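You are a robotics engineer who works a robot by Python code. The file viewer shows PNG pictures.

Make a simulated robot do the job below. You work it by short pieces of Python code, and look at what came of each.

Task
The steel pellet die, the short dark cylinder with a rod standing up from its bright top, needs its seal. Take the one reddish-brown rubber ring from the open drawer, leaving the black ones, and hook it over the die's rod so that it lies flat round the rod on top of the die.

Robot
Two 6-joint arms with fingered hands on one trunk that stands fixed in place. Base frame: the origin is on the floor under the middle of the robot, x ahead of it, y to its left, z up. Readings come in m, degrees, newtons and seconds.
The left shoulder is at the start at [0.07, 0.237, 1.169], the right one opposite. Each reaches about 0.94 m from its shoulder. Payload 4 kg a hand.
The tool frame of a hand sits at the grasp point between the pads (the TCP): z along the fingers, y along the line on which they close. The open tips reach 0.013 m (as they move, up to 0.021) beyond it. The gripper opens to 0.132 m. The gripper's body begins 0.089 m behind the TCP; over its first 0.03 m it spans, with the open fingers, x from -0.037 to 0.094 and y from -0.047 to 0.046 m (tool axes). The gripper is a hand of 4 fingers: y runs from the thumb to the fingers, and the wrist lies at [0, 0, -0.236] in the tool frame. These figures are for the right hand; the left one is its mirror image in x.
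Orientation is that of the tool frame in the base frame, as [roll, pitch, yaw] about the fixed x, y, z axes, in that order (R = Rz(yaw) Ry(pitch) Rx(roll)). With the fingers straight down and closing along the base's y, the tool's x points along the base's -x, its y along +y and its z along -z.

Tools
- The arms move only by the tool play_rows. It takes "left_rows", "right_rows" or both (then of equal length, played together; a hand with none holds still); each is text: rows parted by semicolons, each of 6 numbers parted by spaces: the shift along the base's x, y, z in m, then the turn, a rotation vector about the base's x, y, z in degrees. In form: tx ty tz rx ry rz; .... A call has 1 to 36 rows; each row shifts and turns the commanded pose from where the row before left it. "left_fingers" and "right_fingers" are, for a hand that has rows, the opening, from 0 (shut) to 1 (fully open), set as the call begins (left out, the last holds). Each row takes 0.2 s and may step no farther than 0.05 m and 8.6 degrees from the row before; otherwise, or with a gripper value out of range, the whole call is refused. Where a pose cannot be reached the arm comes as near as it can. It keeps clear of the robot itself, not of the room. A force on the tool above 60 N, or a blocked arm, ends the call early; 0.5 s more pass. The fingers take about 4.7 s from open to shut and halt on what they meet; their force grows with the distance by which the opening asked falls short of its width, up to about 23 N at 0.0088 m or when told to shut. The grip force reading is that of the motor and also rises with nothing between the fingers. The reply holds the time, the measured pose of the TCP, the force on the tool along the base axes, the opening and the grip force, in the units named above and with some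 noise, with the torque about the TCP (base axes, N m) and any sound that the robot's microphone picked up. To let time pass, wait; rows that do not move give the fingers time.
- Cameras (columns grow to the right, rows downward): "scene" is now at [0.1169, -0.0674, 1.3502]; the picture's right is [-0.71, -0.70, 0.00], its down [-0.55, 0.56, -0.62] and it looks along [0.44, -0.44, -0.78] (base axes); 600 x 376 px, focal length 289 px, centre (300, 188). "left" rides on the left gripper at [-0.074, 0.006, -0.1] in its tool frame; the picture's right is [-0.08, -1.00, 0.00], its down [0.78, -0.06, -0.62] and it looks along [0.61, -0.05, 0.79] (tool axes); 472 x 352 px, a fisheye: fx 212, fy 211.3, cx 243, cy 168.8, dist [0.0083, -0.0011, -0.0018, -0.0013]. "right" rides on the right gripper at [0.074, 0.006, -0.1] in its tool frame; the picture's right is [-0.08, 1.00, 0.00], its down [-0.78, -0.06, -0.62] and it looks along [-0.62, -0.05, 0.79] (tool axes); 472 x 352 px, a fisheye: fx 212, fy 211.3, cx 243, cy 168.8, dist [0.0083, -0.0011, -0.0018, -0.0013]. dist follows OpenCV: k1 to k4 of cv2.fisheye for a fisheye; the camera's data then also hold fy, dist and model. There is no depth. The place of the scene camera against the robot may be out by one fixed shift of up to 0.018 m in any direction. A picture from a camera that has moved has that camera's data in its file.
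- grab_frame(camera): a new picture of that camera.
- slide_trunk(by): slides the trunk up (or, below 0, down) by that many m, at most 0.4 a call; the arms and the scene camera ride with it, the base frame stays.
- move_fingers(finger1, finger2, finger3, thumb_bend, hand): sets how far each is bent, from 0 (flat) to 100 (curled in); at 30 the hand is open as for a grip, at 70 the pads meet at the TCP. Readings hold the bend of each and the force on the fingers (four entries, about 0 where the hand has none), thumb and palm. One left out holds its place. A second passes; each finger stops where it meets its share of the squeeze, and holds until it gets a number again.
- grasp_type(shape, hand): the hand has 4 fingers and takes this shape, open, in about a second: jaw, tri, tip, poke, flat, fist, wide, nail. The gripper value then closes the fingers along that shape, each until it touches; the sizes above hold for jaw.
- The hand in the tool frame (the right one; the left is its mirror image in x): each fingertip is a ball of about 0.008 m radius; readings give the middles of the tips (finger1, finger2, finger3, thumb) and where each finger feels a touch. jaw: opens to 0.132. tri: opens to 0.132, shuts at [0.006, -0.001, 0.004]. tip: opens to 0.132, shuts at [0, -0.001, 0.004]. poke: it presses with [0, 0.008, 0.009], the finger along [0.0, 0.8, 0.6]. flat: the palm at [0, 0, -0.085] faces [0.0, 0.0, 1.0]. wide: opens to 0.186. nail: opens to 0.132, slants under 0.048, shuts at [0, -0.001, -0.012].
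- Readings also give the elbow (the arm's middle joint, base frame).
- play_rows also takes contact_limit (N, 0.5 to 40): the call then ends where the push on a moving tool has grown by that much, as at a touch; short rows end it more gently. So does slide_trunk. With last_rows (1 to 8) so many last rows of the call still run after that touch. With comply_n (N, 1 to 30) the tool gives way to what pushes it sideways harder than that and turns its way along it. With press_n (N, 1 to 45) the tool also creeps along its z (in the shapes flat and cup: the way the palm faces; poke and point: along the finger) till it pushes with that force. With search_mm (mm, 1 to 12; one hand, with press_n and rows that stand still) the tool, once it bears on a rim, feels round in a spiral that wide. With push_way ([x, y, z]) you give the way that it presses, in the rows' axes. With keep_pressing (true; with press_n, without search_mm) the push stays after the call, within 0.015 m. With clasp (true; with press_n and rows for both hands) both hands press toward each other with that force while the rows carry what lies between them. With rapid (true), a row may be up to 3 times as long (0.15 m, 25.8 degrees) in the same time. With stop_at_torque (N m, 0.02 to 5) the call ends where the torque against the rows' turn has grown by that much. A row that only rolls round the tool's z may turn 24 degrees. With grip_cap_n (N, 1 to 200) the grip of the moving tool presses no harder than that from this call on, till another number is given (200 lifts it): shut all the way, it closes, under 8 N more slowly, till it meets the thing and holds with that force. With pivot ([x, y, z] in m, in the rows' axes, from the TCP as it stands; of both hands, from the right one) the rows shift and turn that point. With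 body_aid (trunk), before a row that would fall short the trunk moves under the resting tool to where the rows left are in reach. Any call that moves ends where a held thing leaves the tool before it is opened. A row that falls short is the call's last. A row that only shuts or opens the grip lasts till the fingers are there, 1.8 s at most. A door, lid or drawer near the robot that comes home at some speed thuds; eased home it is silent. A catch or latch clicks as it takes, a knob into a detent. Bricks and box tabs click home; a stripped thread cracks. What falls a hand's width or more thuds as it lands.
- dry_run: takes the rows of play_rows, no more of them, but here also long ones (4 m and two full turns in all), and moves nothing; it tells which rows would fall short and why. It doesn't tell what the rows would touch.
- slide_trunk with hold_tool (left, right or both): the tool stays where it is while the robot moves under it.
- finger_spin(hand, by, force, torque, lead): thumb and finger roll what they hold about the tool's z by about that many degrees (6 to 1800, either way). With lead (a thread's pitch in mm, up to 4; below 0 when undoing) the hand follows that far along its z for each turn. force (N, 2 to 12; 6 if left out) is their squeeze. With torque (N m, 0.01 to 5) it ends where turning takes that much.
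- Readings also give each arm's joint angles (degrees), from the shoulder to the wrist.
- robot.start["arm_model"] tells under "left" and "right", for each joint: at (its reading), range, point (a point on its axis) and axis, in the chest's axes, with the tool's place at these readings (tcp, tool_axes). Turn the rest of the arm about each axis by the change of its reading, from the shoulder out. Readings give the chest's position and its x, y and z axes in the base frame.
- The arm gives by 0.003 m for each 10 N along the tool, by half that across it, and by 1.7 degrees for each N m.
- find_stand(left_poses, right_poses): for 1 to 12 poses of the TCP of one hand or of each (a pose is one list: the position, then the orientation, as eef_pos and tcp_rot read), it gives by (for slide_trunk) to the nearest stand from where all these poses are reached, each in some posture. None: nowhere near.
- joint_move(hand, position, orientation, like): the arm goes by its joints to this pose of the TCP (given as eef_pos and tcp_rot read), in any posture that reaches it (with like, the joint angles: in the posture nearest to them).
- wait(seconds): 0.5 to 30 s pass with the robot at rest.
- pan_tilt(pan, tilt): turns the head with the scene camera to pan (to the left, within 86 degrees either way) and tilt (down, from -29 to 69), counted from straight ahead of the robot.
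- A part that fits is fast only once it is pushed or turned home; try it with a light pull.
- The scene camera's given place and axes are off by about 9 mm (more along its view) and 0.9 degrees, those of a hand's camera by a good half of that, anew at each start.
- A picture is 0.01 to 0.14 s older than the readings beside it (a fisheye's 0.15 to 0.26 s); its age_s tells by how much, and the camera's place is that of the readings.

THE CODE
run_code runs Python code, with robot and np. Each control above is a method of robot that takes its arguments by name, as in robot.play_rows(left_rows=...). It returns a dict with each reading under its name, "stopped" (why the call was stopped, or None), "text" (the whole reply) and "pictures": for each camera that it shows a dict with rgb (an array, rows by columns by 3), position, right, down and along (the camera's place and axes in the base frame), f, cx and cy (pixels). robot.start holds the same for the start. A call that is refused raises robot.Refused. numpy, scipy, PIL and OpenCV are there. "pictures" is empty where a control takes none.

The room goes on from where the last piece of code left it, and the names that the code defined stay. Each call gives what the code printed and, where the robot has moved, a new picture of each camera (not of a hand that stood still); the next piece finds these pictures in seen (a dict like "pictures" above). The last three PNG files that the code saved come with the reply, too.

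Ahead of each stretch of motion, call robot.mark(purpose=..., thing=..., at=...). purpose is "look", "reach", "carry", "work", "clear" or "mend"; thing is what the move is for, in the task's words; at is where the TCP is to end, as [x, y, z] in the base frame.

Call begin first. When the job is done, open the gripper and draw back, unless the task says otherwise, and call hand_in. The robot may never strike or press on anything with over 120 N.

Request:
begin()

```text
The code runs in /workdir/runs/start0.
clock: 0.0
left_eef_pos: [0.4356, 0.369, 1.0344]
left_tcp_rot: [179.9, 0.0, 179.9]
left_ft_force: [0.1, 0.5, -0.5]
left_wrist_torque: [-0.03, -0.02, 0.0]
left_opening: 0.132
left_grip_force: 0.0
left_shape: jaw
left_bend: [30.0, 30.0, 30.0, 30.0]
left_finger forces: [0.0, 0.0, 0.1, 0.0, 0.1, 0.0]
left_fingertips: [[-0.0226, 0.0737, 0.0054], [-0.0002, 0.0738, 0.0049], [0.0224, 0.0737, 0.0048], [0.0001, -0.0762, 0.004]]
left_joint angles: [-10.1, 141.0, 0.0, 120.6, -47.4, 57.3, -67.6]
left_elbow: [0.1519, 0.4631, 1.4373]
right_eef_pos: [0.3686, -0.5002, 1.1406]
right_tcp_rot: [180.0, 0.0, 179.9]
right_ft_force: [0.1, -0.2, -0.1]
right_wrist_torque: [0.01, 0.02, -0.02]
right_opening: 0.1318
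right_grip_force: 0.1
right_shape: jaw
right_bend: [30.0, 30.0, 30.0, 30.0]
right_finger forces: [0.1, 0.0, 0.0, 0.0, 0.0, 0.0]
right_fingertips: [[0.024, 0.0731, 0.0053], [0.0005, 0.074, 0.0053], [-0.0228, 0.0748, 0.0045], [-0.0003, -0.075, 0.0037]]
right_joint angles: [29.2, 97.6, 0.0, 110.9, -72.0, 114.5, 112.8]
right_elbow: [0.0757, -0.5928, 1.2264]
trunk travel left (down, up): [-0.652, 0.288]
chest position: [0.0007, -0.0, 1.1692]
chest axes: [[1.0, 0.0001, -0.0003], [-0.0001, 1.0, 0.0], [0.0003, 0.0, 1.0]]
head pan, tilt: [-45.4, 51.5]
at 0 s; pictures: scene, right, left
```

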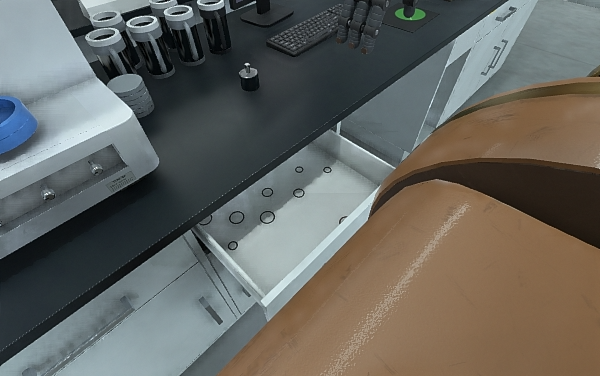

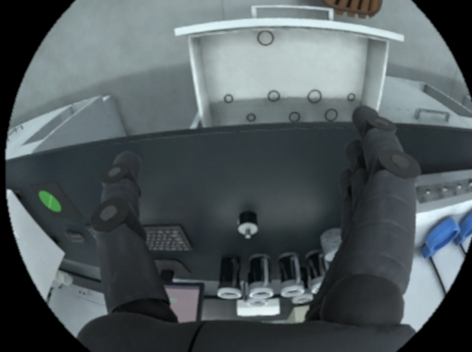

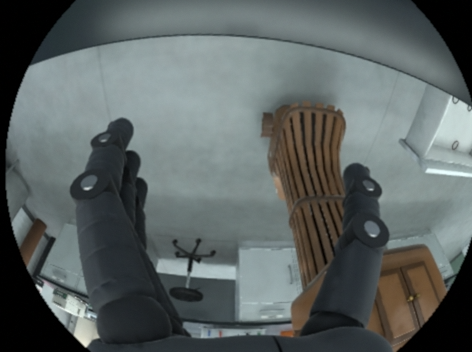

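```python
from PIL import Image
import cv2
print(robot.start.keys())
P=robot.start['pictures']
for k,v in P.items():
    print(k,{a:b for a,b in v.items() if a!='rgb'})
def up(p,name,box=None,s=3):
    im=Image.fromarray(np.asarray(p['rgb']).astype(np.uint8))
    if box: im=im.crop(box)
    im=im.resize((int(im.width*s),int(im.height*s)),Image.BICUBIC); im.save(name)
up(P['scene'],'a.png',(150,30,450,330),4)
up(P['right'],'b.png',None,3)
print(robot.start['arm_model'])
```

```text
dict_keys(['stopped', 'text', 'clock', 'left_eef_pos', 'left_tcp_rot', 'left_ft_force', 'left_wrist_torque', 'left_opening', 'left_grip_force', 'left_shape', 'left_bend', 'left_finger forces', 'left_fingertips', 'left_joint angles', 'left_elbow', 'right_eef_pos', 'right_tcp_rot', 'right_ft_force', 'right_wrist_torque', 'right_opening', 'right_grip_force', 'right_shape', 'right_bend', 'right_finger forces', 'right_fingertips', 'right_joint angles', 'right_elbow', 'trunk travel left (down, up)', 'chest position', 'chest axes', 'head pan, tilt', 'pictures', 'arm_model'])
scene {'position': array([ 0.1169, -0.0674,  1.3502]), 'right': array([-7.114e-01, -7.028e-01,  2.000e-04]), 'down': array([-0.5503,  0.5568, -0.6222]), 'along': array([ 0.4372, -0.4427, -0.7828]), 'f': 289.2, 'cx': 300.0, 'cy': 188.0, 'age_s': 0.03}
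right {'position': array([ 0.2944, -0.4948,  1.2407]), 'right': array([ 0.0773,  0.997 , -0.0016]), 'down': array([ 0.784 , -0.0598,  0.6179]), 'along': array([ 0.616 , -0.0491, -0.7863]), 'f': 212.0, 'cx': 243.0, 'cy': 168.8, 'fy': 211.3, 'dist': array([ 0.0083, -0.0011, -0.0018, -0.0013]), 'model': 'fisheye', 'age_s': 0.239}
left {'position': array([0.5093, 0.3768, 1.1342]), 'right': array([ 7.830e-02, -9.969e-01,  2.000e-04]), 'down': array([-0.7839, -0.0615,  0.6178]), 'along': array([-0.6159, -0.0486, -0.7864]), 'f': 212.0, 'cx': 243.0, 'cy': 168.8, 'fy': 211.3, 'dist': array([ 0.0083, -0.0011, -0.0018, -0.0013]), 'model': 'fisheye', 'age_s': 0.221}
{'left': {'at': [-10.15, 140.98, 0.0, 120.57, -47.45, 57.27, -67.63], 'range': [[-66.0, 170.0], [-23.0, 147.0], [0.0, 0.0], [2.0, 144.0], [-164.0, 164.0], [-115.0, 115.0], [-172.0, 172.0]], 'point': [[0.0697, 0.1638, 0.0003], [0.0697, 0.2367, 0.0003], [0.0844, 0.3045, 0.0825], [0.1495, 0.4624, 0.2688], [0.2539, 0.4444, 0.2276], [0.4346, 0.37, 0.102], [0.4346, 0.37, 0.047]], 'axis': [[0.0, -1.0, 0.0], [0.9844, 0.0, -0.1759], [0.0, 0.0, 0.0], [-0.1108, 0.7769, -0.6198], [-0.7781, 0.3202, 0.5404], [0.3806, 0.9247, 0.0], [-0.0002, 0.0001, 1.0]], 'slides': [False, False, False, False, False, False, False], 'tcp': [0.4347, 0.3699, -0.1343], 'tool_axes': [[-1.0, 0.0, -0.0002], [0.0, 1.0, -0.0001], [0.0002, -0.0001, -1.0]]}, 'right': {'at': [29.25, 97.64, 0.0, 110.86, -71.96, 114.49, 112.8], 'range': [[-66.0, 170.0], [-23.0, 147.0], [0.0, 0.0], [2.0, 144.0], [-164.0, 164.0], [-115.0, 115.0], [-172.0, 172.0]], 'point': [[0.0697, -0.1637, 0.0003], [0.0697, -0.2367, 0.0003], [0.0627, -0.3433, 0.0127], [0.0737, -0.5919, 0.0571], [0.1731, -0.5823, 0.1114], [0.3679, -0.5003, 0.2079], [0.3679, -0.5003, 0.1529]], 'axis': [[0.0, -1.0, 0.0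], [-0.8724, 0.0, -0.4888], [0.0, 0.0, 0.0], [-0.4845, 0.133, 0.8646], [0.8383, 0.353, 0.4155], [-0.3877, 0.9218, -0.0008], [0.0012, -0.0004, -1.0]], 'slides': [False, False, False, False, False, False, False], 'tcp': [0.3682, -0.5004, -0.0285], 'tool_axes': [[-1.0, -0.0003, -0.0012], [-0.0003, 1.0, -0.0004], [0.0012, -0.0004, -1.0]]}}
at 0 s; pictures: a.png, b.png
```

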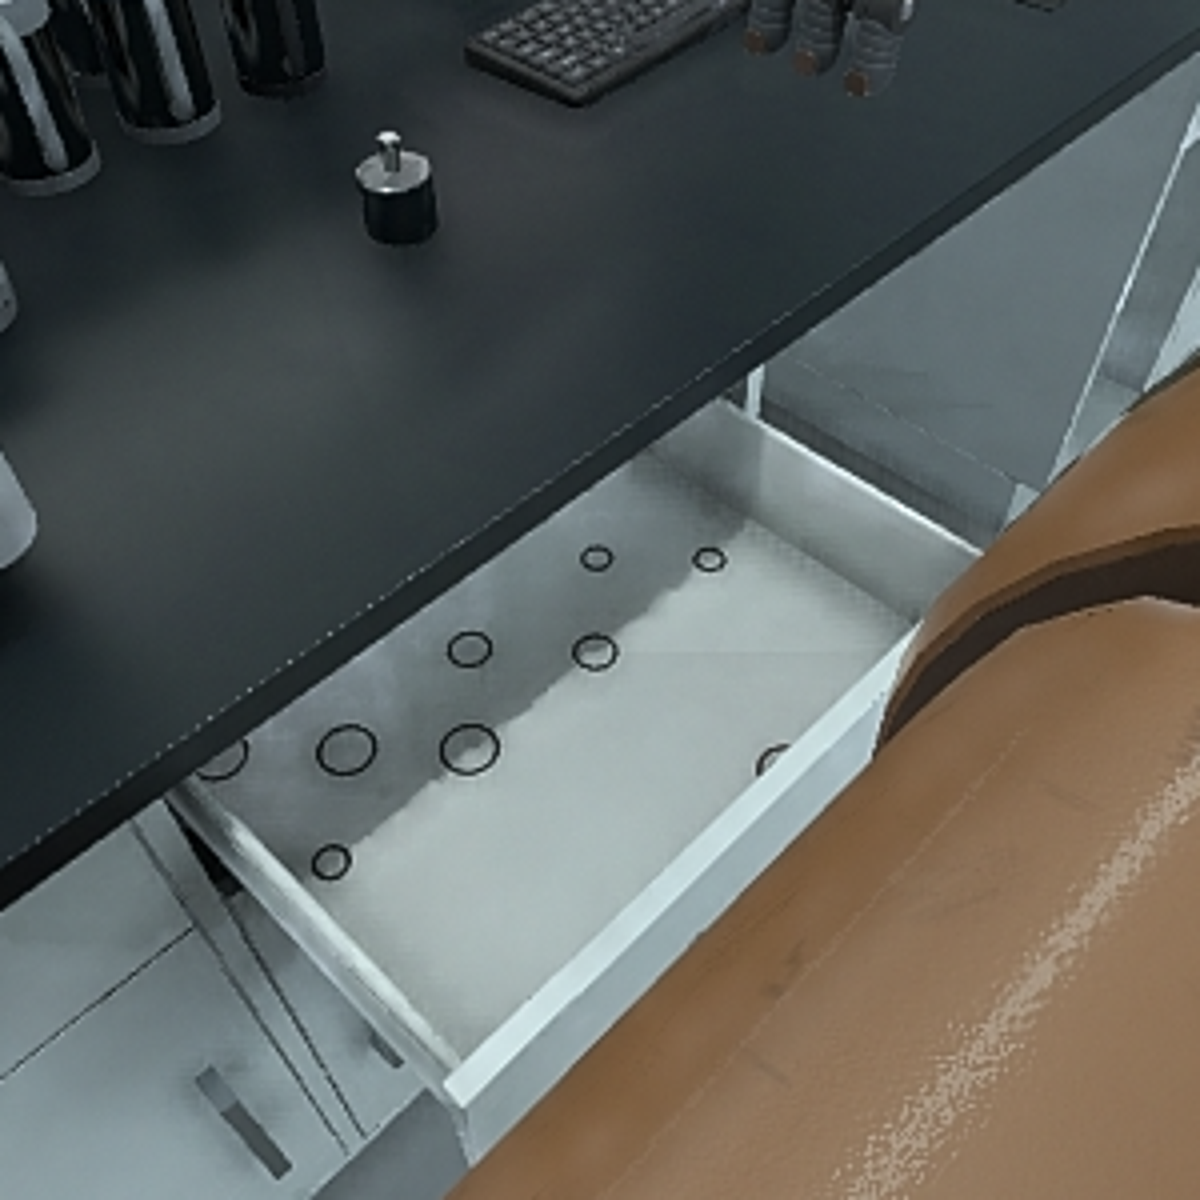

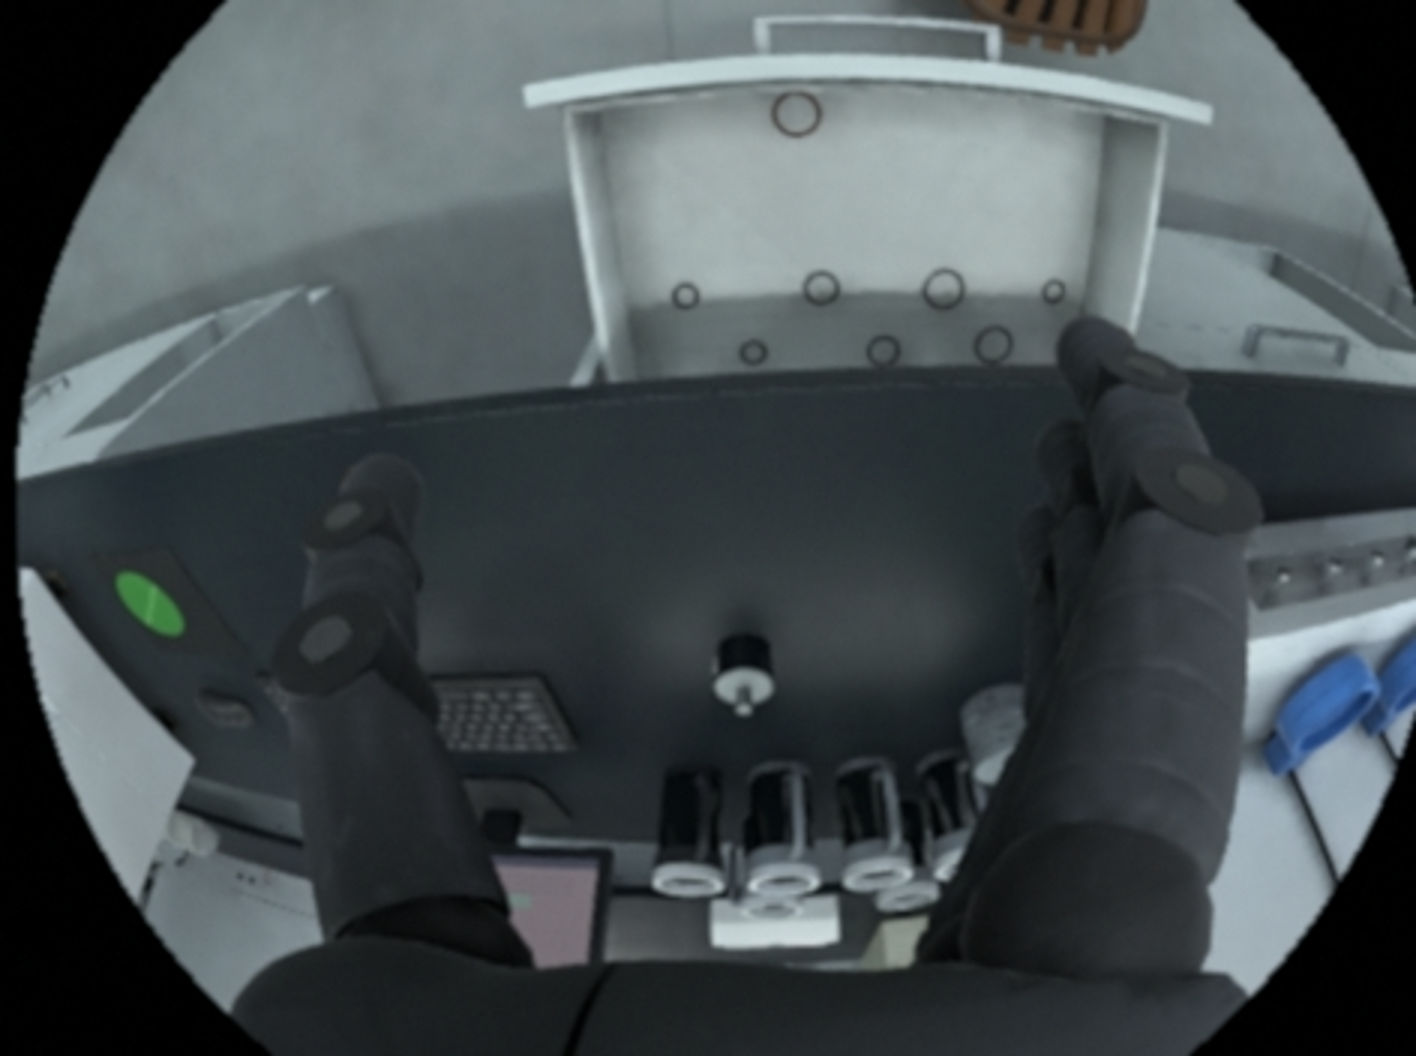

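```python
def ray(p,u,v):
    if p.get('model')=='fisheye':
        K=np.array([[p['f'],0,p['cx']],[0,p['fy'],p['cy']],[0,0,1.]])
        x=(u-p['cx'])/p['f']; y=(v-p['cy'])/p['fy']
        td=np.hypot(x,y); t=td; k=p['dist']
        for i in range(20):
            t=td/(1+k[0]*t**2+k[1]*t**4+k[2]*t**6+k[3]*t**8)
        d=np.array([np.sin(t)*x/max(td,1e-9),np.sin(t)*y/max(td,1e-9),np.cos(t)])
    else:
        d=np.array([(u-p['cx'])/p['f'],(v-p['cy'])/p['f'],1.])
    d=d[0]*np.array(p['right'])+d[1]*np.array(p['down'])+d[2]*np.array(p['along'])
    return np.array(p['position']),d/np.linalg.norm(d)
def proj(p,X):
    X=np.asarray(X,float)
    d=X-p['position']; x=d@p['right']; y=d@p['down']; z=d@p['along']
    if p.get('model')=='fisheye':
        r=np.hypot(x,y); t=np.arctan2(r,z); k=p['dist']
        td=t*(1+k[0]*t**2+k[1]*t**4+k[2]*t**6+k[3]*t**8)
        return np.stack([p['cx']+p['f']*td*x/r,p['cy']+p['fy']*td*y/r],-1)
    return np.stack([p['cx']+p['f']*x/z,p['cy']+p['f']*y/z],-1)
def tri(*rs):
    A=np.zeros((3,3));b=np.zeros(3)
    for o,d in rs:
        M=np.eye(3)-np.outer(d,d);A+=M;b+=M@o
    X=np.linalg.solve(A,b)
    return X,[float(np.linalg.norm(np.cross(X-o,d))) for o,d in rs]
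def onz(r,z):
    o,d=r; return o+d*(z-o[2])/d[2]
np.set_printoptions(precision=4,suppress=True)
S=lambda x,y: ray(P['scene'],150+x/4-.5,30+y/4-.5)
Rr=lambda x,y: ray(P['right'],x/3-.5,y/3-.5)
pairs={'ring1':((709,559),(685,295)),'ring2':((596,558),(753,352)),'ring3':((595,652),(821,288)),'ring4':((469,650),(883,351)),'ring5':((469,749),(943,289)),'ring6':((346,750),(993,345)),'ring7':((331,861),(1054,291)),
'red':((787,769),(797,113)),'rodtop':((388,137),(743,710)),'dietop':((394,172),(744,686)),'frontcornerL':((447,1086),(1210,120))}
for k,(a,b) in pairs.items(): print(k,*tri(S(*a),Rr(*b)))
```

```text
ring1 [ 0.4792 -0.5511  0.6897] [0.00015207818907456827, 0.0001520781890744396]
ring2 [ 0.5438 -0.4936  0.6855] [0.00046699617703558244, 0.0004669961770357018]
ring3 [ 0.4817 -0.4284  0.6844] [0.001020300305764912, 0.0010203003057648627]
ring4 [ 0.5508 -0.3675  0.6797] [0.0005895341717338466, 0.0005895341717340047]
ring5 [ 0.487  -0.3109  0.6788] [0.0010297044501724215, 0.0010297044501722695]
ring6 [ 0.5477 -0.2517  0.6765] [0.0007537998852383843, 0.0007537998852385119]
ring7 [ 0.4867 -0.1925  0.6781] [0.001378510464972978, 0.0013785104649729533]
red [ 0.3195 -0.4447  0.6902] [0.00272296721571181, 0.002722967215711903]
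rodtop [ 0.7773 -0.5214  0.9236] [0.003254336134768259, 0.0032543361347682847]
dietop [ 0.7741 -0.5199  0.8989] [0.003193236703935588, 0.003193236703935529]
frontcornerL [ 0.2875 -0.1358  0.8082] [0.002925283887356296, 0.0029252838873562582]
at 0 s; pictures: none, as the robot has not moved
```

```python
def grab(cam,n=6):
    ims=[];ps=[]
    for i in range(n):
        r=robot.grab_frame(camera=cam); p=r['pictures'][cam]; ims.append(np.asarray(p['rgb']).astype(float)); ps.append(p)
    q=dict(ps[-1]); q['rgb']=np.mean(ims,0)
    for k in ['position','right','down','along']: q[k]=np.mean([a[k] for a in ps],0)
    return q
R0=grab('right'); S0=grab('scene')
print({a:b for a,b in R0.items() if a!='rgb'})
up(R0,'a.png',(165,0,415,140),6)
up(S0,'b.png',(180,110,410,330),6)
up(R0,'c.png',(240,15,295,60),20)
```

```text
{'position': array([ 0.2944, -0.4948,  1.2407]), 'right': array([ 0.0773,  0.997 , -0.0016]), 'down': array([ 0.784 , -0.0598,  0.6179]), 'along': array([ 0.616 , -0.0491, -0.7863]), 'f': 212.0, 'cx': 243.0, 'cy': 168.8, 'fy': 211.3, 'dist': array([ 0.0083, -0.0011, -0.0018, -0.0013]), 'model': 'fisheye', 'age_s': 0.239}
at 0 s; pictures: a.png, b.png, c.png
```

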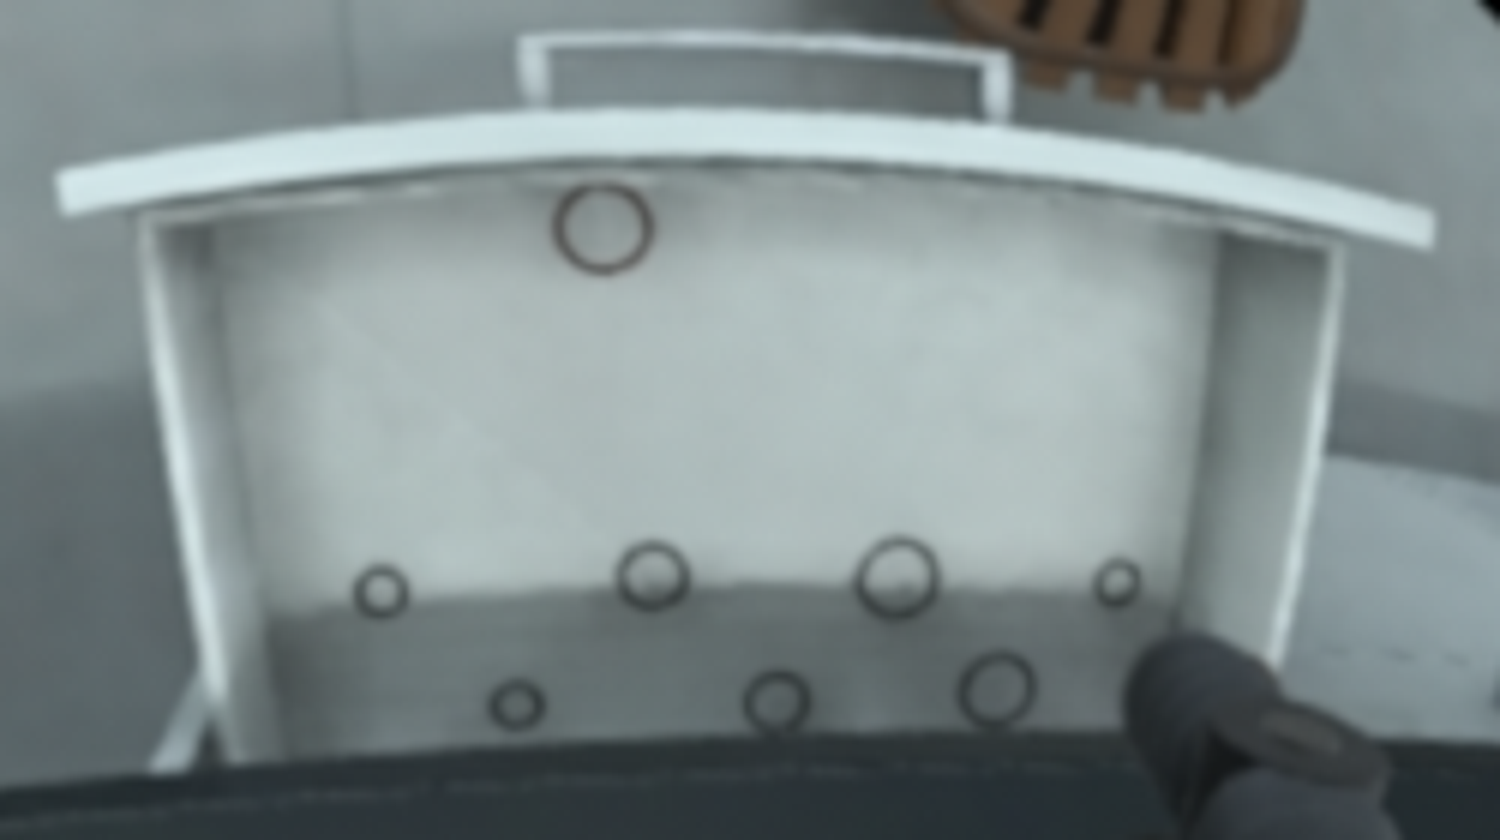

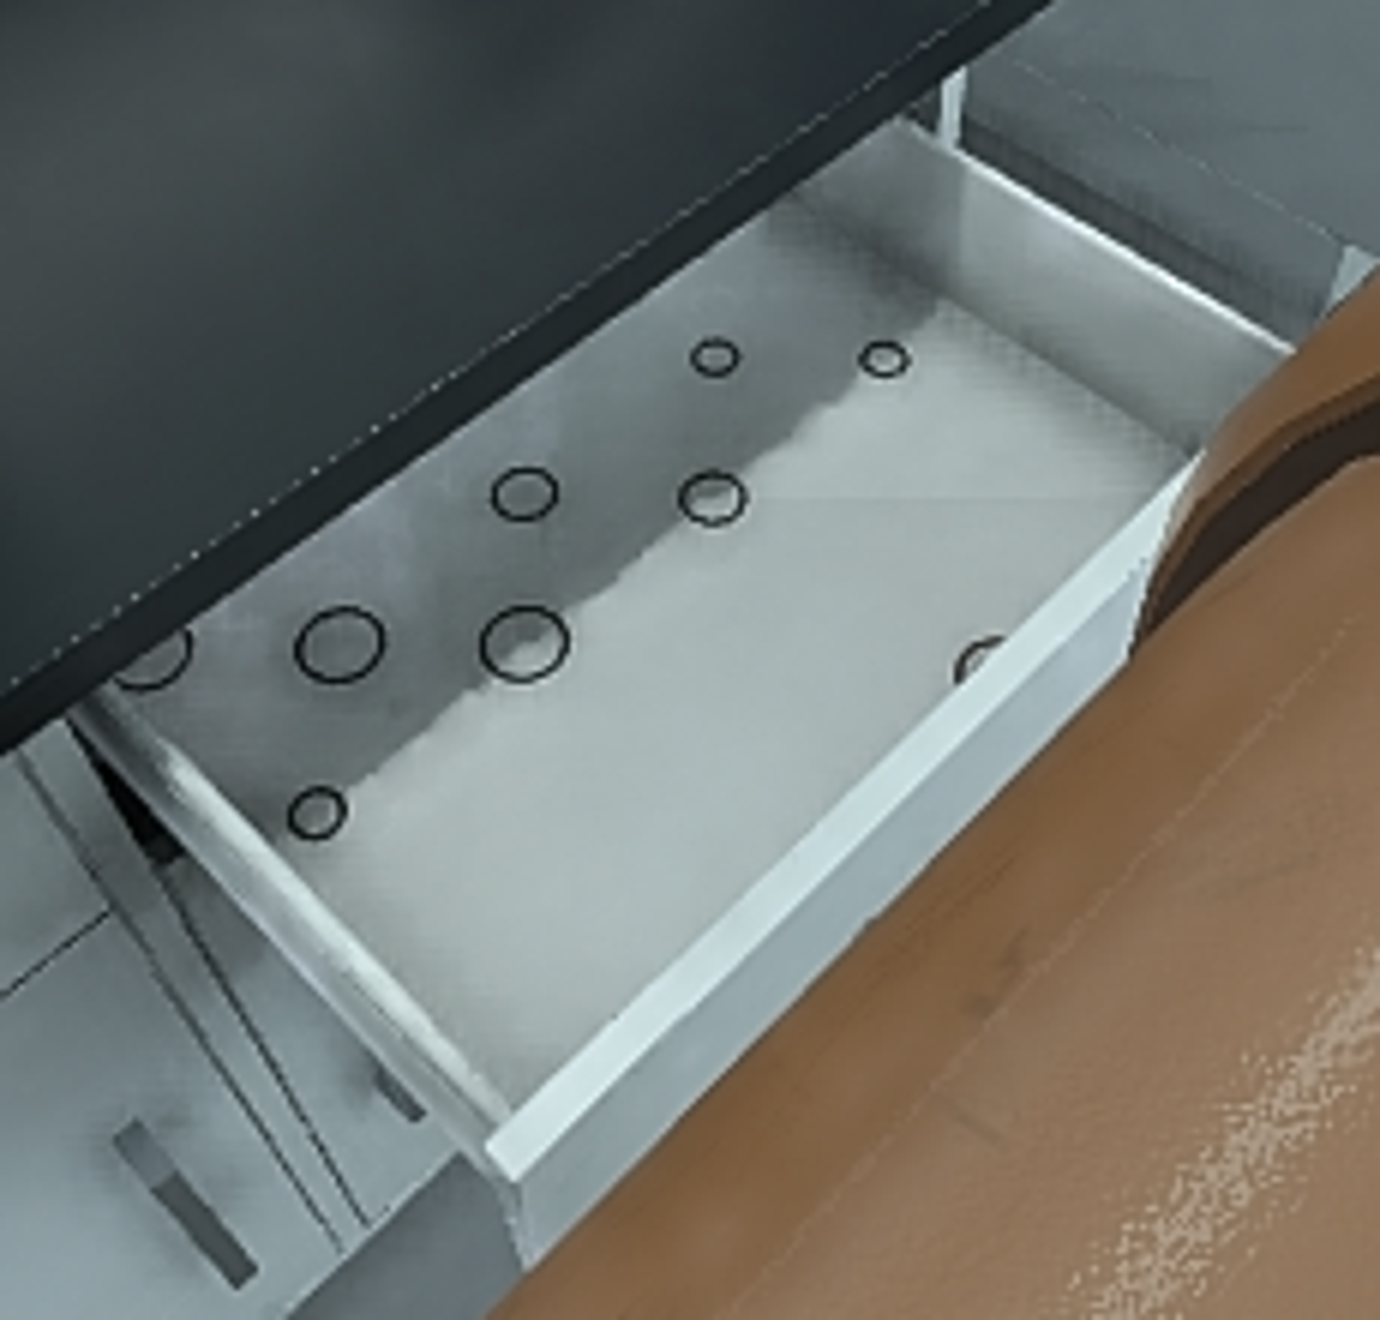

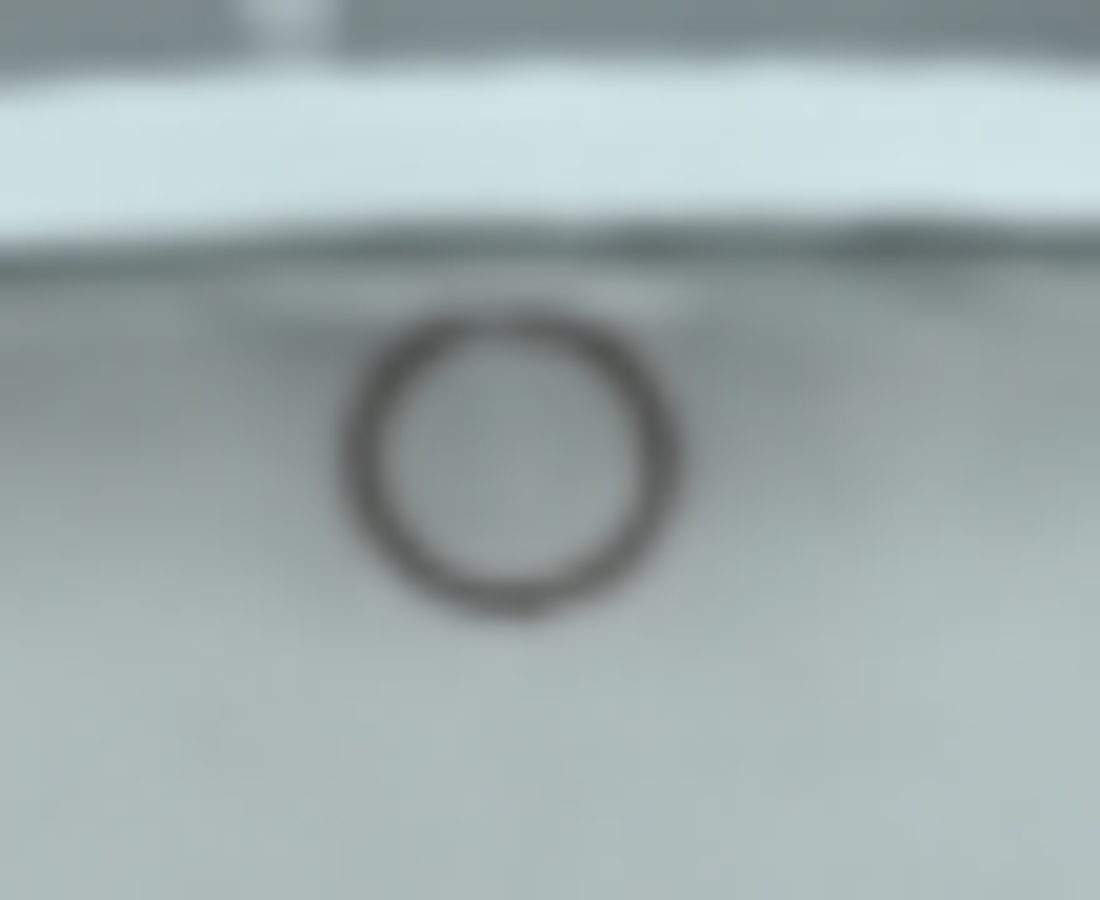

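```python
Ra=lambda x,y: ray(R0,165+x/6-.5,y/6-.5)
Sa=lambda x,y: ray(S0,180+x/6-.5,110+y/6-.5)
print('corner inner',tri(Ra(1433,249),Sa(486,1143)))
print('corner outer',tri(Ra(1436,211),Sa(514,1182)))
for z in (0.81,):
  for pt in [(62,215),(57,175),(602,158),(602,108),(1000,178),(1433,249),(1436,211)]: print(pt,onz(Ra(*pt),z))
  for pt in [(486,1143),(514,1182),(1000,640),(1195,455),(1140,560)]: print('s',pt,onz(Sa(*pt),z))
print('ring')
for pt in [(557,228),(650,228),(603,186),(603,272)]: print(pt,onz(Ra(*pt),0.687))
print('inner wall top')
for z in (0.77,0.79):
  for pt in [(143,220),(1338,248),(602,172),(602,186),(1278,660),(210,690)]: print(pt,onz(Ra(*pt),z))
  for pt in [(955,152),(1290,352),(75,705),(470,1125)]: print('s',pt,onz(Sa(*pt),z))
print('floor edges')
for pt in [(215,235),(265,620),(1217,240),(1180,610)]: print(pt,onz(Ra(*pt),0.685))
for pt in [(790,195),(1185,460)]: print('s',pt,onz(Sa(*pt),0.685))
print('bench edge')
for z in (0.84,0.86,0.88):
  for pt in [(0,828),(700,775),(1100,765)]: print(pt,onz(Ra(*pt),z))
  for pt in [(15,682),(375,428),(985,3)]: print('s',pt,onz(Sa(*pt),z))
up(S0,'a.png',(225,50,275,100),20)
up(R0,'b.png',(225,200,275,250),20)
```

```text
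corner inner (array([ 0.2901, -0.1356,  0.8099]), [0.0037029731088104325, 0.003702973108810455])
corner outer (array([ 0.2751, -0.1343,  0.8087]), [0.003046487725092868, 0.0030464877250928513])
(62, 215) [ 0.291  -0.6284  0.81  ]
(57, 175) [ 0.2769 -0.628   0.81  ]
(602, 158) [ 0.2931 -0.4543  0.81  ]
(602, 108) [ 0.2762 -0.4533  0.81  ]
(1000, 178) [ 0.2955 -0.3216  0.81  ]
(1433, 249) [ 0.2935 -0.1338  0.81  ]
(1436, 211) [ 0.2779 -0.1339  0.81  ]
s (486, 1143) [ 0.2864 -0.1366  0.81  ]
s (514, 1182) [ 0.2717 -0.135   0.81  ]
s (1000, 640) [ 0.2899 -0.3881  0.81  ]
s (1195, 455) [ 0.2898 -0.5117  0.81  ]
s (1140, 560) [ 0.2747 -0.454   0.81  ]
ring
(557, 228) [ 0.3223 -0.4627  0.687 ]
(650, 228) [ 0.3236 -0.4245  0.687 ]
(603, 186) [ 0.3048 -0.4429  0.687 ]
(603, 272) [ 0.3422 -0.4449  0.687 ]
inner wall top
(143, 220) [ 0.2983 -0.6116  0.77  ]
(1338, 248) [ 0.3027 -0.1522  0.77  ]
(602, 172) [ 0.2981 -0.4508  0.77  ]
(602, 186) [ 0.3033 -0.4511  0.77  ]
(1278, 660) [ 0.4894 -0.1514  0.77  ]
(210, 690) [ 0.4879 -0.6162  0.77  ]
s (955, 152) [ 0.5017 -0.6221  0.77  ]
s (1290, 352) [ 0.307  -0.6244  0.77  ]
s (75, 705) [ 0.5377 -0.1378  0.77  ]
s (470, 1125) [ 0.3071 -0.1418  0.77  ]
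(143, 220) [ 0.2982 -0.6066  0.79  ]
(1338, 248) [ 0.3024 -0.1667  0.79  ]
(602, 172) [ 0.2979 -0.4526  0.79  ]
(602, 186) [ 0.3029 -0.4529  0.79  ]
(1278, 660) [ 0.4811 -0.166   0.79  ]
(210, 690) [ 0.4796 -0.6111  0.79  ]
s (955, 152) [ 0.4884 -0.603   0.79  ]
s (1290, 352) [ 0.3004 -0.6052  0.79  ]
s (75, 705) [ 0.5232 -0.1354  0.79  ]
s (470, 1125) [ 0.3006 -0.1392  0.79  ]
floor edges
(215, 235) [ 0.3108 -0.6032  0.685 ]
(265, 620) [ 0.4902 -0.6062  0.685 ]
(1217, 240) [ 0.3115 -0.1607  0.685 ]
(1180, 610) [ 0.4992 -0.1571  0.685 ]
s (790, 195) [ 0.6006 -0.6106  0.685 ]
s (1185, 460) [ 0.3315 -0.6084  0.685 ]
bench edge
(0, 828) [ 0.5048 -0.6898  0.84  ]
(700, 775) [ 0.5056 -0.4302  0.84  ]
(1100, 765) [ 0.506 -0.274  0.84 ]
s (15, 682) [ 0.5094 -0.1198  0.84  ]
s (375, 428) [ 0.5115 -0.2772  0.84  ]
s (985, 3) [ 0.5136 -0.6473  0.84  ]
(0, 828) [ 0.4943 -0.68    0.86  ]
(700, 775) [ 0.4951 -0.4334  0.86  ]
(1100, 765) [ 0.4955 -0.285   0.86  ]
s (15, 682) [ 0.4941 -0.1178  0.86  ]
s (375, 428) [ 0.496 -0.269  0.86 ]
s (985, 3) [ 0.4981 -0.6246  0.86  ]
(0, 828) [ 0.4838 -0.6703  0.88  ]
(700, 775) [ 0.4845 -0.4367  0.88  ]
(1100, 765) [ 0.4849 -0.296   0.88  ]
s (15, 682) [ 0.4787 -0.1157  0.88  ]
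s (375, 428) [ 0.4805 -0.2607  0.88  ]
s (985, 3) [ 0.4825 -0.6019  0.88  ]
at 0 s; pictures: a.png, b.png
```

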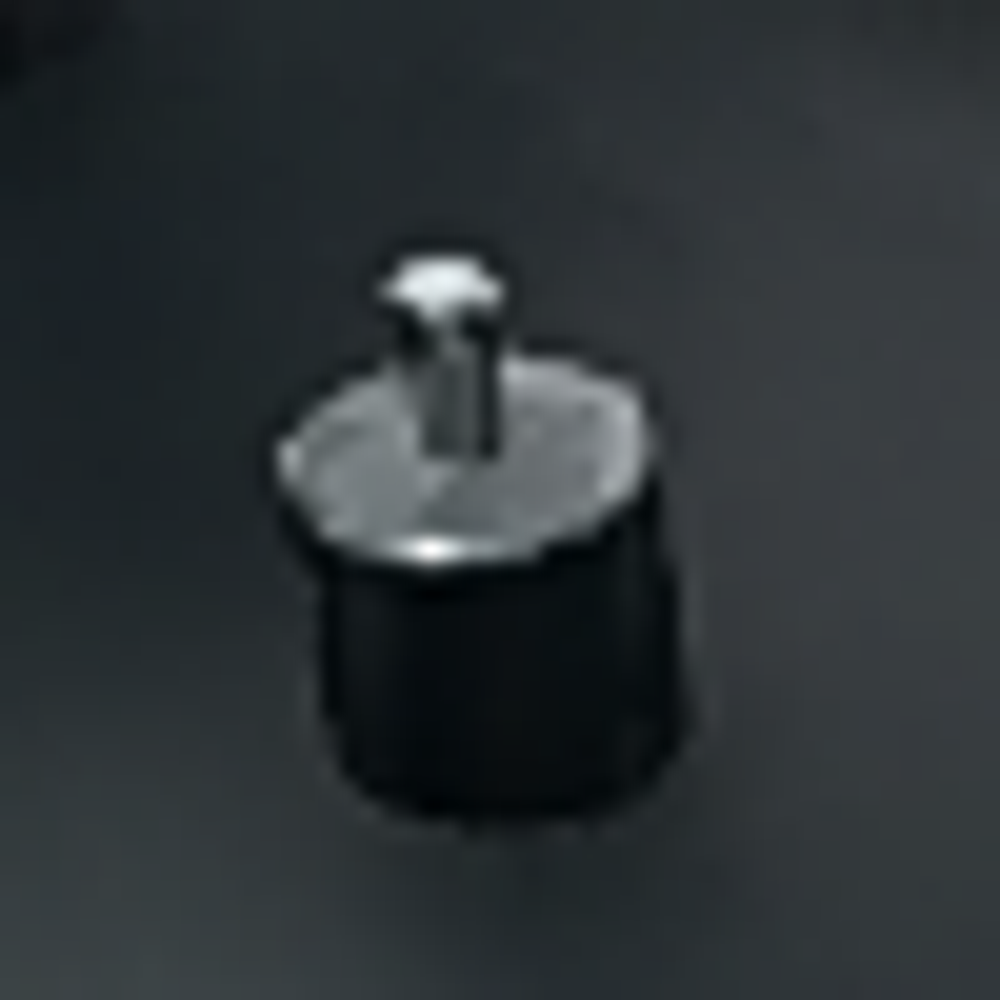

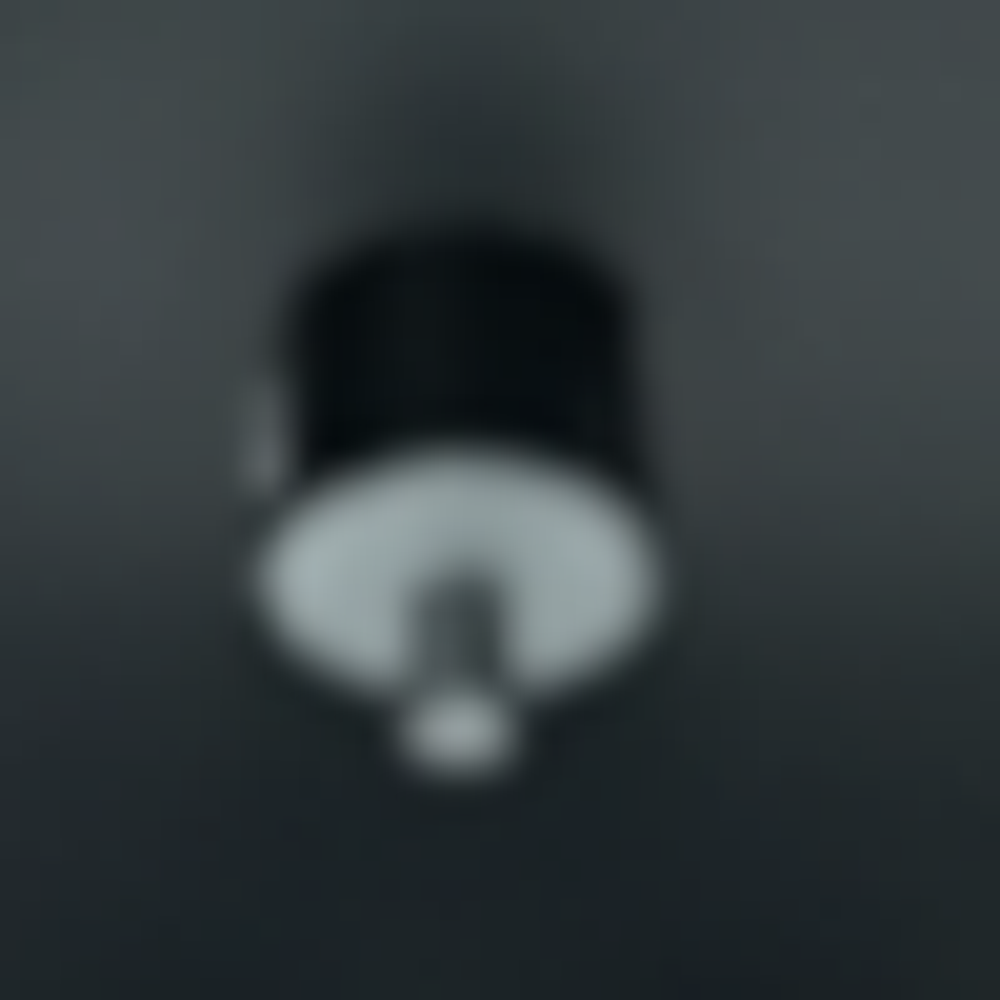

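```python
from scipy.spatial.transform import Rotation as Rot, Slerp
from scipy.optimize import least_squares
AM=robot.start['arm_model']['right']
def fk(q,cz=1.1692):
    T=np.eye(4); pts=[]
    for i in range(7):
        a=np.array(AM['axis'][i]); p=np.array(AM['point'][i])
        pts.append(T[:3,:3]@p+T[:3,3])
        if np.linalg.norm(a)<.5: continue
        R=Rot.from_rotvec(a/np.linalg.norm(a)*np.radians(q[i]-AM['at'][i])).as_matrix()
        M=np.eye(4);M[:3,:3]=R;M[:3,3]=p-R@p; T=T@M
    off=np.array([0.0007,0,cz])
    return T[:3,:3]@np.array(AM['tcp'])+T[:3,3]+off, T[:3,:3]@np.array(AM['tool_axes']).T, np.array(pts)+off
E=lambda e: Rot.from_euler('xyz',e,degrees=True)
idx=[0,1,3,4,5,6]
def ik(p,R,q0,cz=1.1692):
    lo=np.array(AM['range'])[idx,0];hi=np.array(AM['range'])[idx,1]
    def f(x):
        q=np.zeros(7);q[idx]=x
        a,b,_=fk(q,cz); return np.r_[(a-p),0.2*(Rot.from_matrix(b)*R.inv()).as_rotvec()]
    s=least_squares(f,np.clip(np.array(q0)[idx],lo+.01,hi-.01),bounds=(lo,hi),xtol=1e-10,ftol=1e-12,gtol=1e-14)
    q=np.zeros(7);q[idx]=s.x
    return q,np.linalg.norm(s.fun)
q0=np.array(AM['at'])
for cz in (1.1692,1.22,1.27):
  for th in (12,15,20):
    q,e=ik(np.array([0.3235,-0.444,0.69]),E([180,th,10]),[10,70,0,100,-60,90,-70],cz); print('grasp',cz,th,q.round(0),round(e,4),fk(q,cz)[2][3])
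  for th in (15,20,25,30):
    q,e=ik(np.array([0.775,-0.52,0.92]),E([180,th,158]),[60,70,0,30,-60,90,90],cz); print('die',cz,th,q.round(0),round(e,4),fk(q,cz)[2][3])
for th in (15,20,25):
  print(robot.find_stand(right_poses=[[0.3235,-0.444,0.69,180,15,10],[0.775,-0.52,0.92,180,th,158]])['text'])
```

```text
grasp 1.1692 12 [ -16.   52.    0.  113. -129.  101.  -82.] 0.0 [ 0.0401 -0.518   0.9473]
grasp 1.1692 15 [ -13.   48.    0.  111. -132.  107.  -84.] 0.0 [ 0.0483 -0.5037  0.9294]
grasp 1.1692 20 [  -8.   43.    0.  108. -137.  115.  -88.] 0.0 [ 0.0641 -0.4809  0.9054]
die 1.1692 15 [  66.   26.    0.   40. -164.   90.   92.] 0.0246 [ 0.3783 -0.3923  1.0675]
die 1.1692 20 [  62.   26.    0.   46. -164.   89.   93.] 0.0183 [ 0.3702 -0.3931  1.0468]
die 1.1692 25 [  58.   26.    0.   53. -164.   87.   95.] 0.0136 [ 0.3598 -0.3947  1.0257]
die 1.1692 30 [  54.   27.    0.   59. -164.   85.   96.] 0.0104 [ 0.3476 -0.397   1.0055]
grasp 1.22 12 [ -15.   43.    0.  107. -138.  100.  -89.] 0.0 [ 0.0342 -0.4813  0.959 ]
grasp 1.22 15 [ -12.   41.    0.  105. -141.  104.  -91.] 0.0 [ 0.044  -0.4697  0.9475]
grasp 1.22 20 [  -8.   37.    0.  101. -145.  111.  -94.] 0.0 [ 0.0614 -0.451   0.9315]
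die 1.22 15 [  64.   25.    0.   36. -164.   84.   91.] 0.0225 [ 0.3751 -0.3887  1.1042]
die 1.22 20 [  59.   25.    0.   43. -164.   83.   93.] 0.0164 [ 0.3653 -0.3894  1.0821]
die 1.22 25 [  55.   25.    0.   50. -164.   81.   95.] 0.0122 [ 0.353  -0.3909  1.0598]
die 1.22 30 [  50.   26.    0.   57. -164.   79.   96.] 0.0095 [ 0.339  -0.3932  1.0392]
grasp 1.27 12 [ -13.   36.    0.   99. -146.   96.  -95.] 0.0 [ 0.0347 -0.4487  0.9819]
grasp 1.27 15 [ -11.   34.    0.   97. -148.  100.  -96.] 0.0 [ 0.0455 -0.4394  0.9742]
grasp 1.27 20 [  -7.   32.    0.   93. -152.  106.  -99.] 0.0 [ 0.0641 -0.4241  0.9633]
die 1.27 15 [  62.   24.    0.   31. -164.   77.   90.] 0.0219 [ 0.3739 -0.3845  1.146 ]
die 1.27 20 [  58.   24.    0.   38. -164.   77.   92.] 0.0157 [ 0.363  -0.3849  1.1226]
die 1.27 25 [  53.   25.    0.   46. -164.   75.   94.] 0.0117 [ 0.3489 -0.3862  1.0986]
die 1.27 30 [  48.   25.    0.   52. -164.   73.   96.] 0.0095 [ 0.3333 -0.3882  1.0771]
by: None
by: None
by: 0.0
at 0 s; pictures: scene
```

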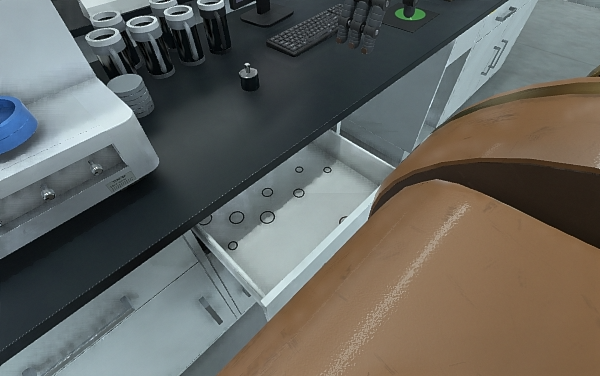

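```python
for cz in (1.1692,):
  for z in (0.905,0.96):
    for yaw in (120,140,158,170,180,190,200,215):
      out=[]
      for th in (15,20,25,30):
        q,e=ik(np.array([0.775,-0.52,z]),E([180,th,yaw]),[60,40,0,40,-140,90,90],cz); out.append((th,q.round(0)[[0,1,3,4,5,6]].astype(int).tolist(),round(e,4)))
      print(z,yaw,*out)
```

```text
0.905 120 (15, [62, 26, 44, -164, 91, 129], np.float64(0.055)) (20, [59, 26, 50, -164, 90, 130], np.float64(0.0596)) (25, [55, 27, 56, -164, 89, 130], np.float64(0.0652)) (30, [52, 28, 61, -164, 87, 130], np.float64(0.0716))
0.905 140 (15, [63, 26, 43, -164, 89, 110], np.float64(0.0383)) (20, [59, 26, 49, -164, 88, 111], np.float64(0.0375)) (25, [55, 27, 55, -164, 86, 112], np.float64(0.0381)) (30, [51, 27, 61, -164, 84, 113], np.float64(0.0398))
0.905 158 (15, [65, 26, 39, -164, 88, 91], np.float64(0.0238)) (20, [61, 26, 46, -164, 87, 93], np.float64(0.0176)) (25, [57, 26, 52, -164, 85, 95], np.float64(0.0131)) (30, [53, 26, 59, -164, 83, 97], np.float64(0.01))
0.905 170 (15, [68, 25, 34, -164, 87, 79], np.float64(0.0156)) (20, [64, 25, 41, -164, 86, 80], np.float64(0.0056)) (25, [59, 26, 49, -163, 85, 83], np.float64(0.0)) (30, [54, 27, 56, -160, 83, 84], np.float64(0.0))
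0.905 180 (15, [71, 25, 29, -164, 86, 68], np.float64(0.0104)) (20, [67, 26, 35, -163, 85, 69], np.float64(0.0)) (25, [61, 27, 46, -158, 85, 71], np.float64(0.0)) (30, [55, 29, 53, -154, 82, 73], np.float64(0.0))
0.905 190 (15, [75, 25, 22, -164, 84, 56], np.float64(0.0079)) (20, [70, 26, 29, -160, 84, 57], np.float64(0.0)) (25, [63, 28, 40, -154, 85, 59], np.float64(0.0)) (30, [58, 30, 48, -149, 82, 61], np.float64(0.0))
0.905 200 (15, [79, 26, 15, -164, 82, 45], np.float64(0.0093)) (20, [79, 26, 13, -161, 79, 43], np.float64(0.0)) (25, [68, 29, 32, -152, 84, 46], np.float64(0.0)) (30, [62, 30, 40, -145, 83, 48], np.float64(0.0))
0.905 215 (15, [81, 26, 10, -163, 81, 29], np.float64(0.017)) (20, [80, 27, 10, -158, 80, 27], np.float64(0.0111)) (25, [80, 29, 10, -153, 79, 25], np.float64(0.0058)) (30, [79, 30, 10, -147, 78, 23], np.float64(0.0011))
0.96 120 (15, [66, 27, 47, -164, 96, 129], np.float64(0.0583)) (20, [62, 27, 53, -164, 95, 130], np.float64(0.0625)) (25, [59, 28, 58, -164, 94, 130], np.float64(0.0677)) (30, [55, 28, 63, -164, 92, 130], np.float64(0.0735))
0.96 140 (15, [67, 26, 45, -164, 95, 110], np.float64(0.0416)) (20, [63, 27, 52, -164, 93, 111], np.float64(0.0404)) (25, [59, 27, 58, -164, 92, 111], np.float64(0.0405)) (30, [55, 28, 63, -164, 89, 112], np.float64(0.0415))
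0.96 158 (15, [69, 26, 42, -164, 94, 92], np.float64(0.0273)) (20, [65, 26, 48, -164, 92, 93], np.float64(0.0208)) (25, [61, 27, 54, -164, 91, 94], np.float64(0.0156)) (30, [57, 27, 60, -164, 88, 96], np.float64(0.0119))
0.96 170 (15, [71, 26, 37, -164, 93, 79], np.float64(0.0191)) (20, [68, 26, 43, -164, 92, 81], np.float64(0.009)) (25, [64, 26, 50, -164, 90, 82], np.float64(0.0002)) (30, [59, 27, 57, -161, 88, 84], np.float64(0.0))
0.96 180 (15, [74, 26, 33, -164, 92, 68], np.float64(0.0139)) (20, [71, 26, 37, -164, 91, 70], np.float64(0.001)) (25, [65, 27, 47, -159, 90, 72], np.float64(0.0)) (30, [60, 29, 54, -155, 88, 74], np.float64(0.0))
0.96 190 (15, [77, 26, 27, -164, 90, 57], np.float64(0.0109)) (20, [75, 26, 30, -162, 90, 58], np.float64(0.0)) (25, [68, 28, 42, -156, 90, 60], np.float64(0.0)) (30, [62, 30, 49, -150, 88, 62], np.float64(0.0))
0.96 200 (15, [81, 26, 20, -164, 89, 46], np.float64(0.0109)) (20, [82, 27, 17, -162, 86, 45], np.float64(0.0)) (25, [72, 29, 34, -154, 89, 48], np.float64(0.0)) (30, [66, 31, 42, -147, 88, 49], np.float64(0.0))
0.96 215 (15, [84, 26, 13, -164, 87, 30], np.float64(0.0166)) (20, [85, 27, 10, -160, 84, 28], np.float64(0.0103)) (25, [85, 29, 10, -155, 83, 27], np.float64(0.0046)) (30, [81, 30, 16, -148, 84, 26], np.float64(0.0))
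at 0 s; pictures: none, as the robot has not moved
```

```python
def show(r):
    for k in ['clock','stopped','right_eef_pos','right_tcp_rot','right_ft_force','right_wrist_torque','right_opening','right_grip_force','right_bend','right_finger forces','right_fingertips','right_joint angles','chest position']:
        print(k,r.get(k))
    for k in r:
        if k not in robot.start: print('*',k,r[k])
def mkrows(ps,Rs):
    out=[]
    for i in range(1,len(ps)):
        d=ps[i]-ps[i-1]; w=(Rs[i]*Rs[i-1].inv()).as_rotvec(degrees=True)
        out.append(' '.join('%.5f'%x for x in d)+' '+' '.join('%.3f'%x for x in w))
    return '; '.join(out)
hover=np.array([0.365,-0.437,0.83])
robot.mark(purpose='reach',thing='reddish-brown rubber ring',at=[0.3235,-0.444,0.69])
r=robot.grasp_type(shape='nail',hand='right'); show(r)
p0=np.array(r['right_eef_pos'])
N=26
w=np.ones(N); w[0]=w[-1]=.4; w[1]=w[-2]=.8; s=np.r_[0,np.cumsum(w)/w.sum()]
ax=Rot.from_euler('z',10,degrees=True).apply([0,1,0])
ps=[p0+(hover-p0)*t for t in s]
Rs=[Rot.from_rotvec(ax*np.radians(15)*t**2)*E([180,0,180+190*t]) for t in s]
q=q0
for p,R in list(zip(ps,Rs))[::2]:
    q,e=ik(p,R,q); print(p,q.round(0),round(e,4))
rows=mkrows(ps,Rs)
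print(robot.dry_run(right_rows=rows)['text'])
```

```text
clock 0.9
stopped None
right_eef_pos [0.3686, -0.5002, 1.1406]
right_tcp_rot [180.0, 0.0, 179.9]
right_ft_force [-0.5, 0.2, 0.7]
right_wrist_torque [0.01, 0.02, 0.01]
right_opening 0.1319
right_grip_force 0.0
right_bend [4.0, 30.0, 4.0, 25.0]
right_finger forces [0.0, 0.1, 0.0, 0.0, 0.0, 0.0]
right_fingertips [[0.0234, 0.0996, -0.0101], [0.0005, 0.074, 0.0053], [-0.0232, 0.0995, -0.0094], [-0.0001, -0.0753, 0.0042]]
right_joint angles [29.3, 97.6, 0.0, 110.9, -72.0, 114.5, 112.8]
chest position [0.0007, -0.0, 1.1692]
[ 0.3686 -0.5002  1.1406] [ 29.  98.   0. 111. -72. 115. 113.] 0.0
[ 0.3684 -0.4971  1.1253] [ 28.  96.   0. 112. -73. 115. 105.] 0.0044
[ 0.3681 -0.4919  1.0999] [ 26.  93.   0. 114. -76. 115.  91.] 0.011
[ 0.3678 -0.4867  1.0744] [ 24.  91.   0. 115. -78. 115.  77.] 0.016
[ 0.3675 -0.4816  1.0489] [ 20.  90.   0. 117. -80. 113.  62.] 0.0195
[ 0.3672 -0.4764  1.0235] [ 15.  90.   0. 118. -81. 110.  48.] 0.0211
[ 0.3669 -0.4712  0.998 ] [ 11.  90.   0. 119. -83. 107.  33.] 0.0208
[ 0.3667 -0.466   0.9726] [  6.  90.   0. 120. -85. 104.  18.] 0.0188
[ 0.3664 -0.4608  0.9471] [  2.  90.   0. 121. -87. 100.   3.] 0.0149
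[ 0.3661 -0.4556  0.9217] [ -3.  90.   0. 121. -88.  97. -12.] 0.0094
[ 0.3658 -0.4505  0.8962] [ -7.  90.   0. 122. -90.  93. -28.] 0.0022
[ 0.3655 -0.4453  0.8707] [  -0.   72.    0.  121. -102.  110.  -45.] 0.0
[ 0.3652 -0.4401  0.8453] [   0.   64.    0.  119. -109.  115.  -62.] 0.0032
[ 0.365 -0.437  0.83 ] [  -1.   62.    0.  119. -111.  115.  -73.] 0.0078
right hand would fall short: row 2, 3, 4, 5, 6, 7, 8, 10, 12, 14 (row 2: joint 5 at its end (1 is at the shoulder); short by 0.011 m and 6.0 degrees; another posture of the arm reaches the last pose; with body_aid the robot looks for a place from which the rows are in reach)
right fingertips at the last pose, as now bent (base frame): [[0.408, -0.531, 0.834], [0.377, -0.51, 0.826], [0.364, -0.539, 0.846], [0.352, -0.362, 0.827]]
at 1 s; pictures: scene
```

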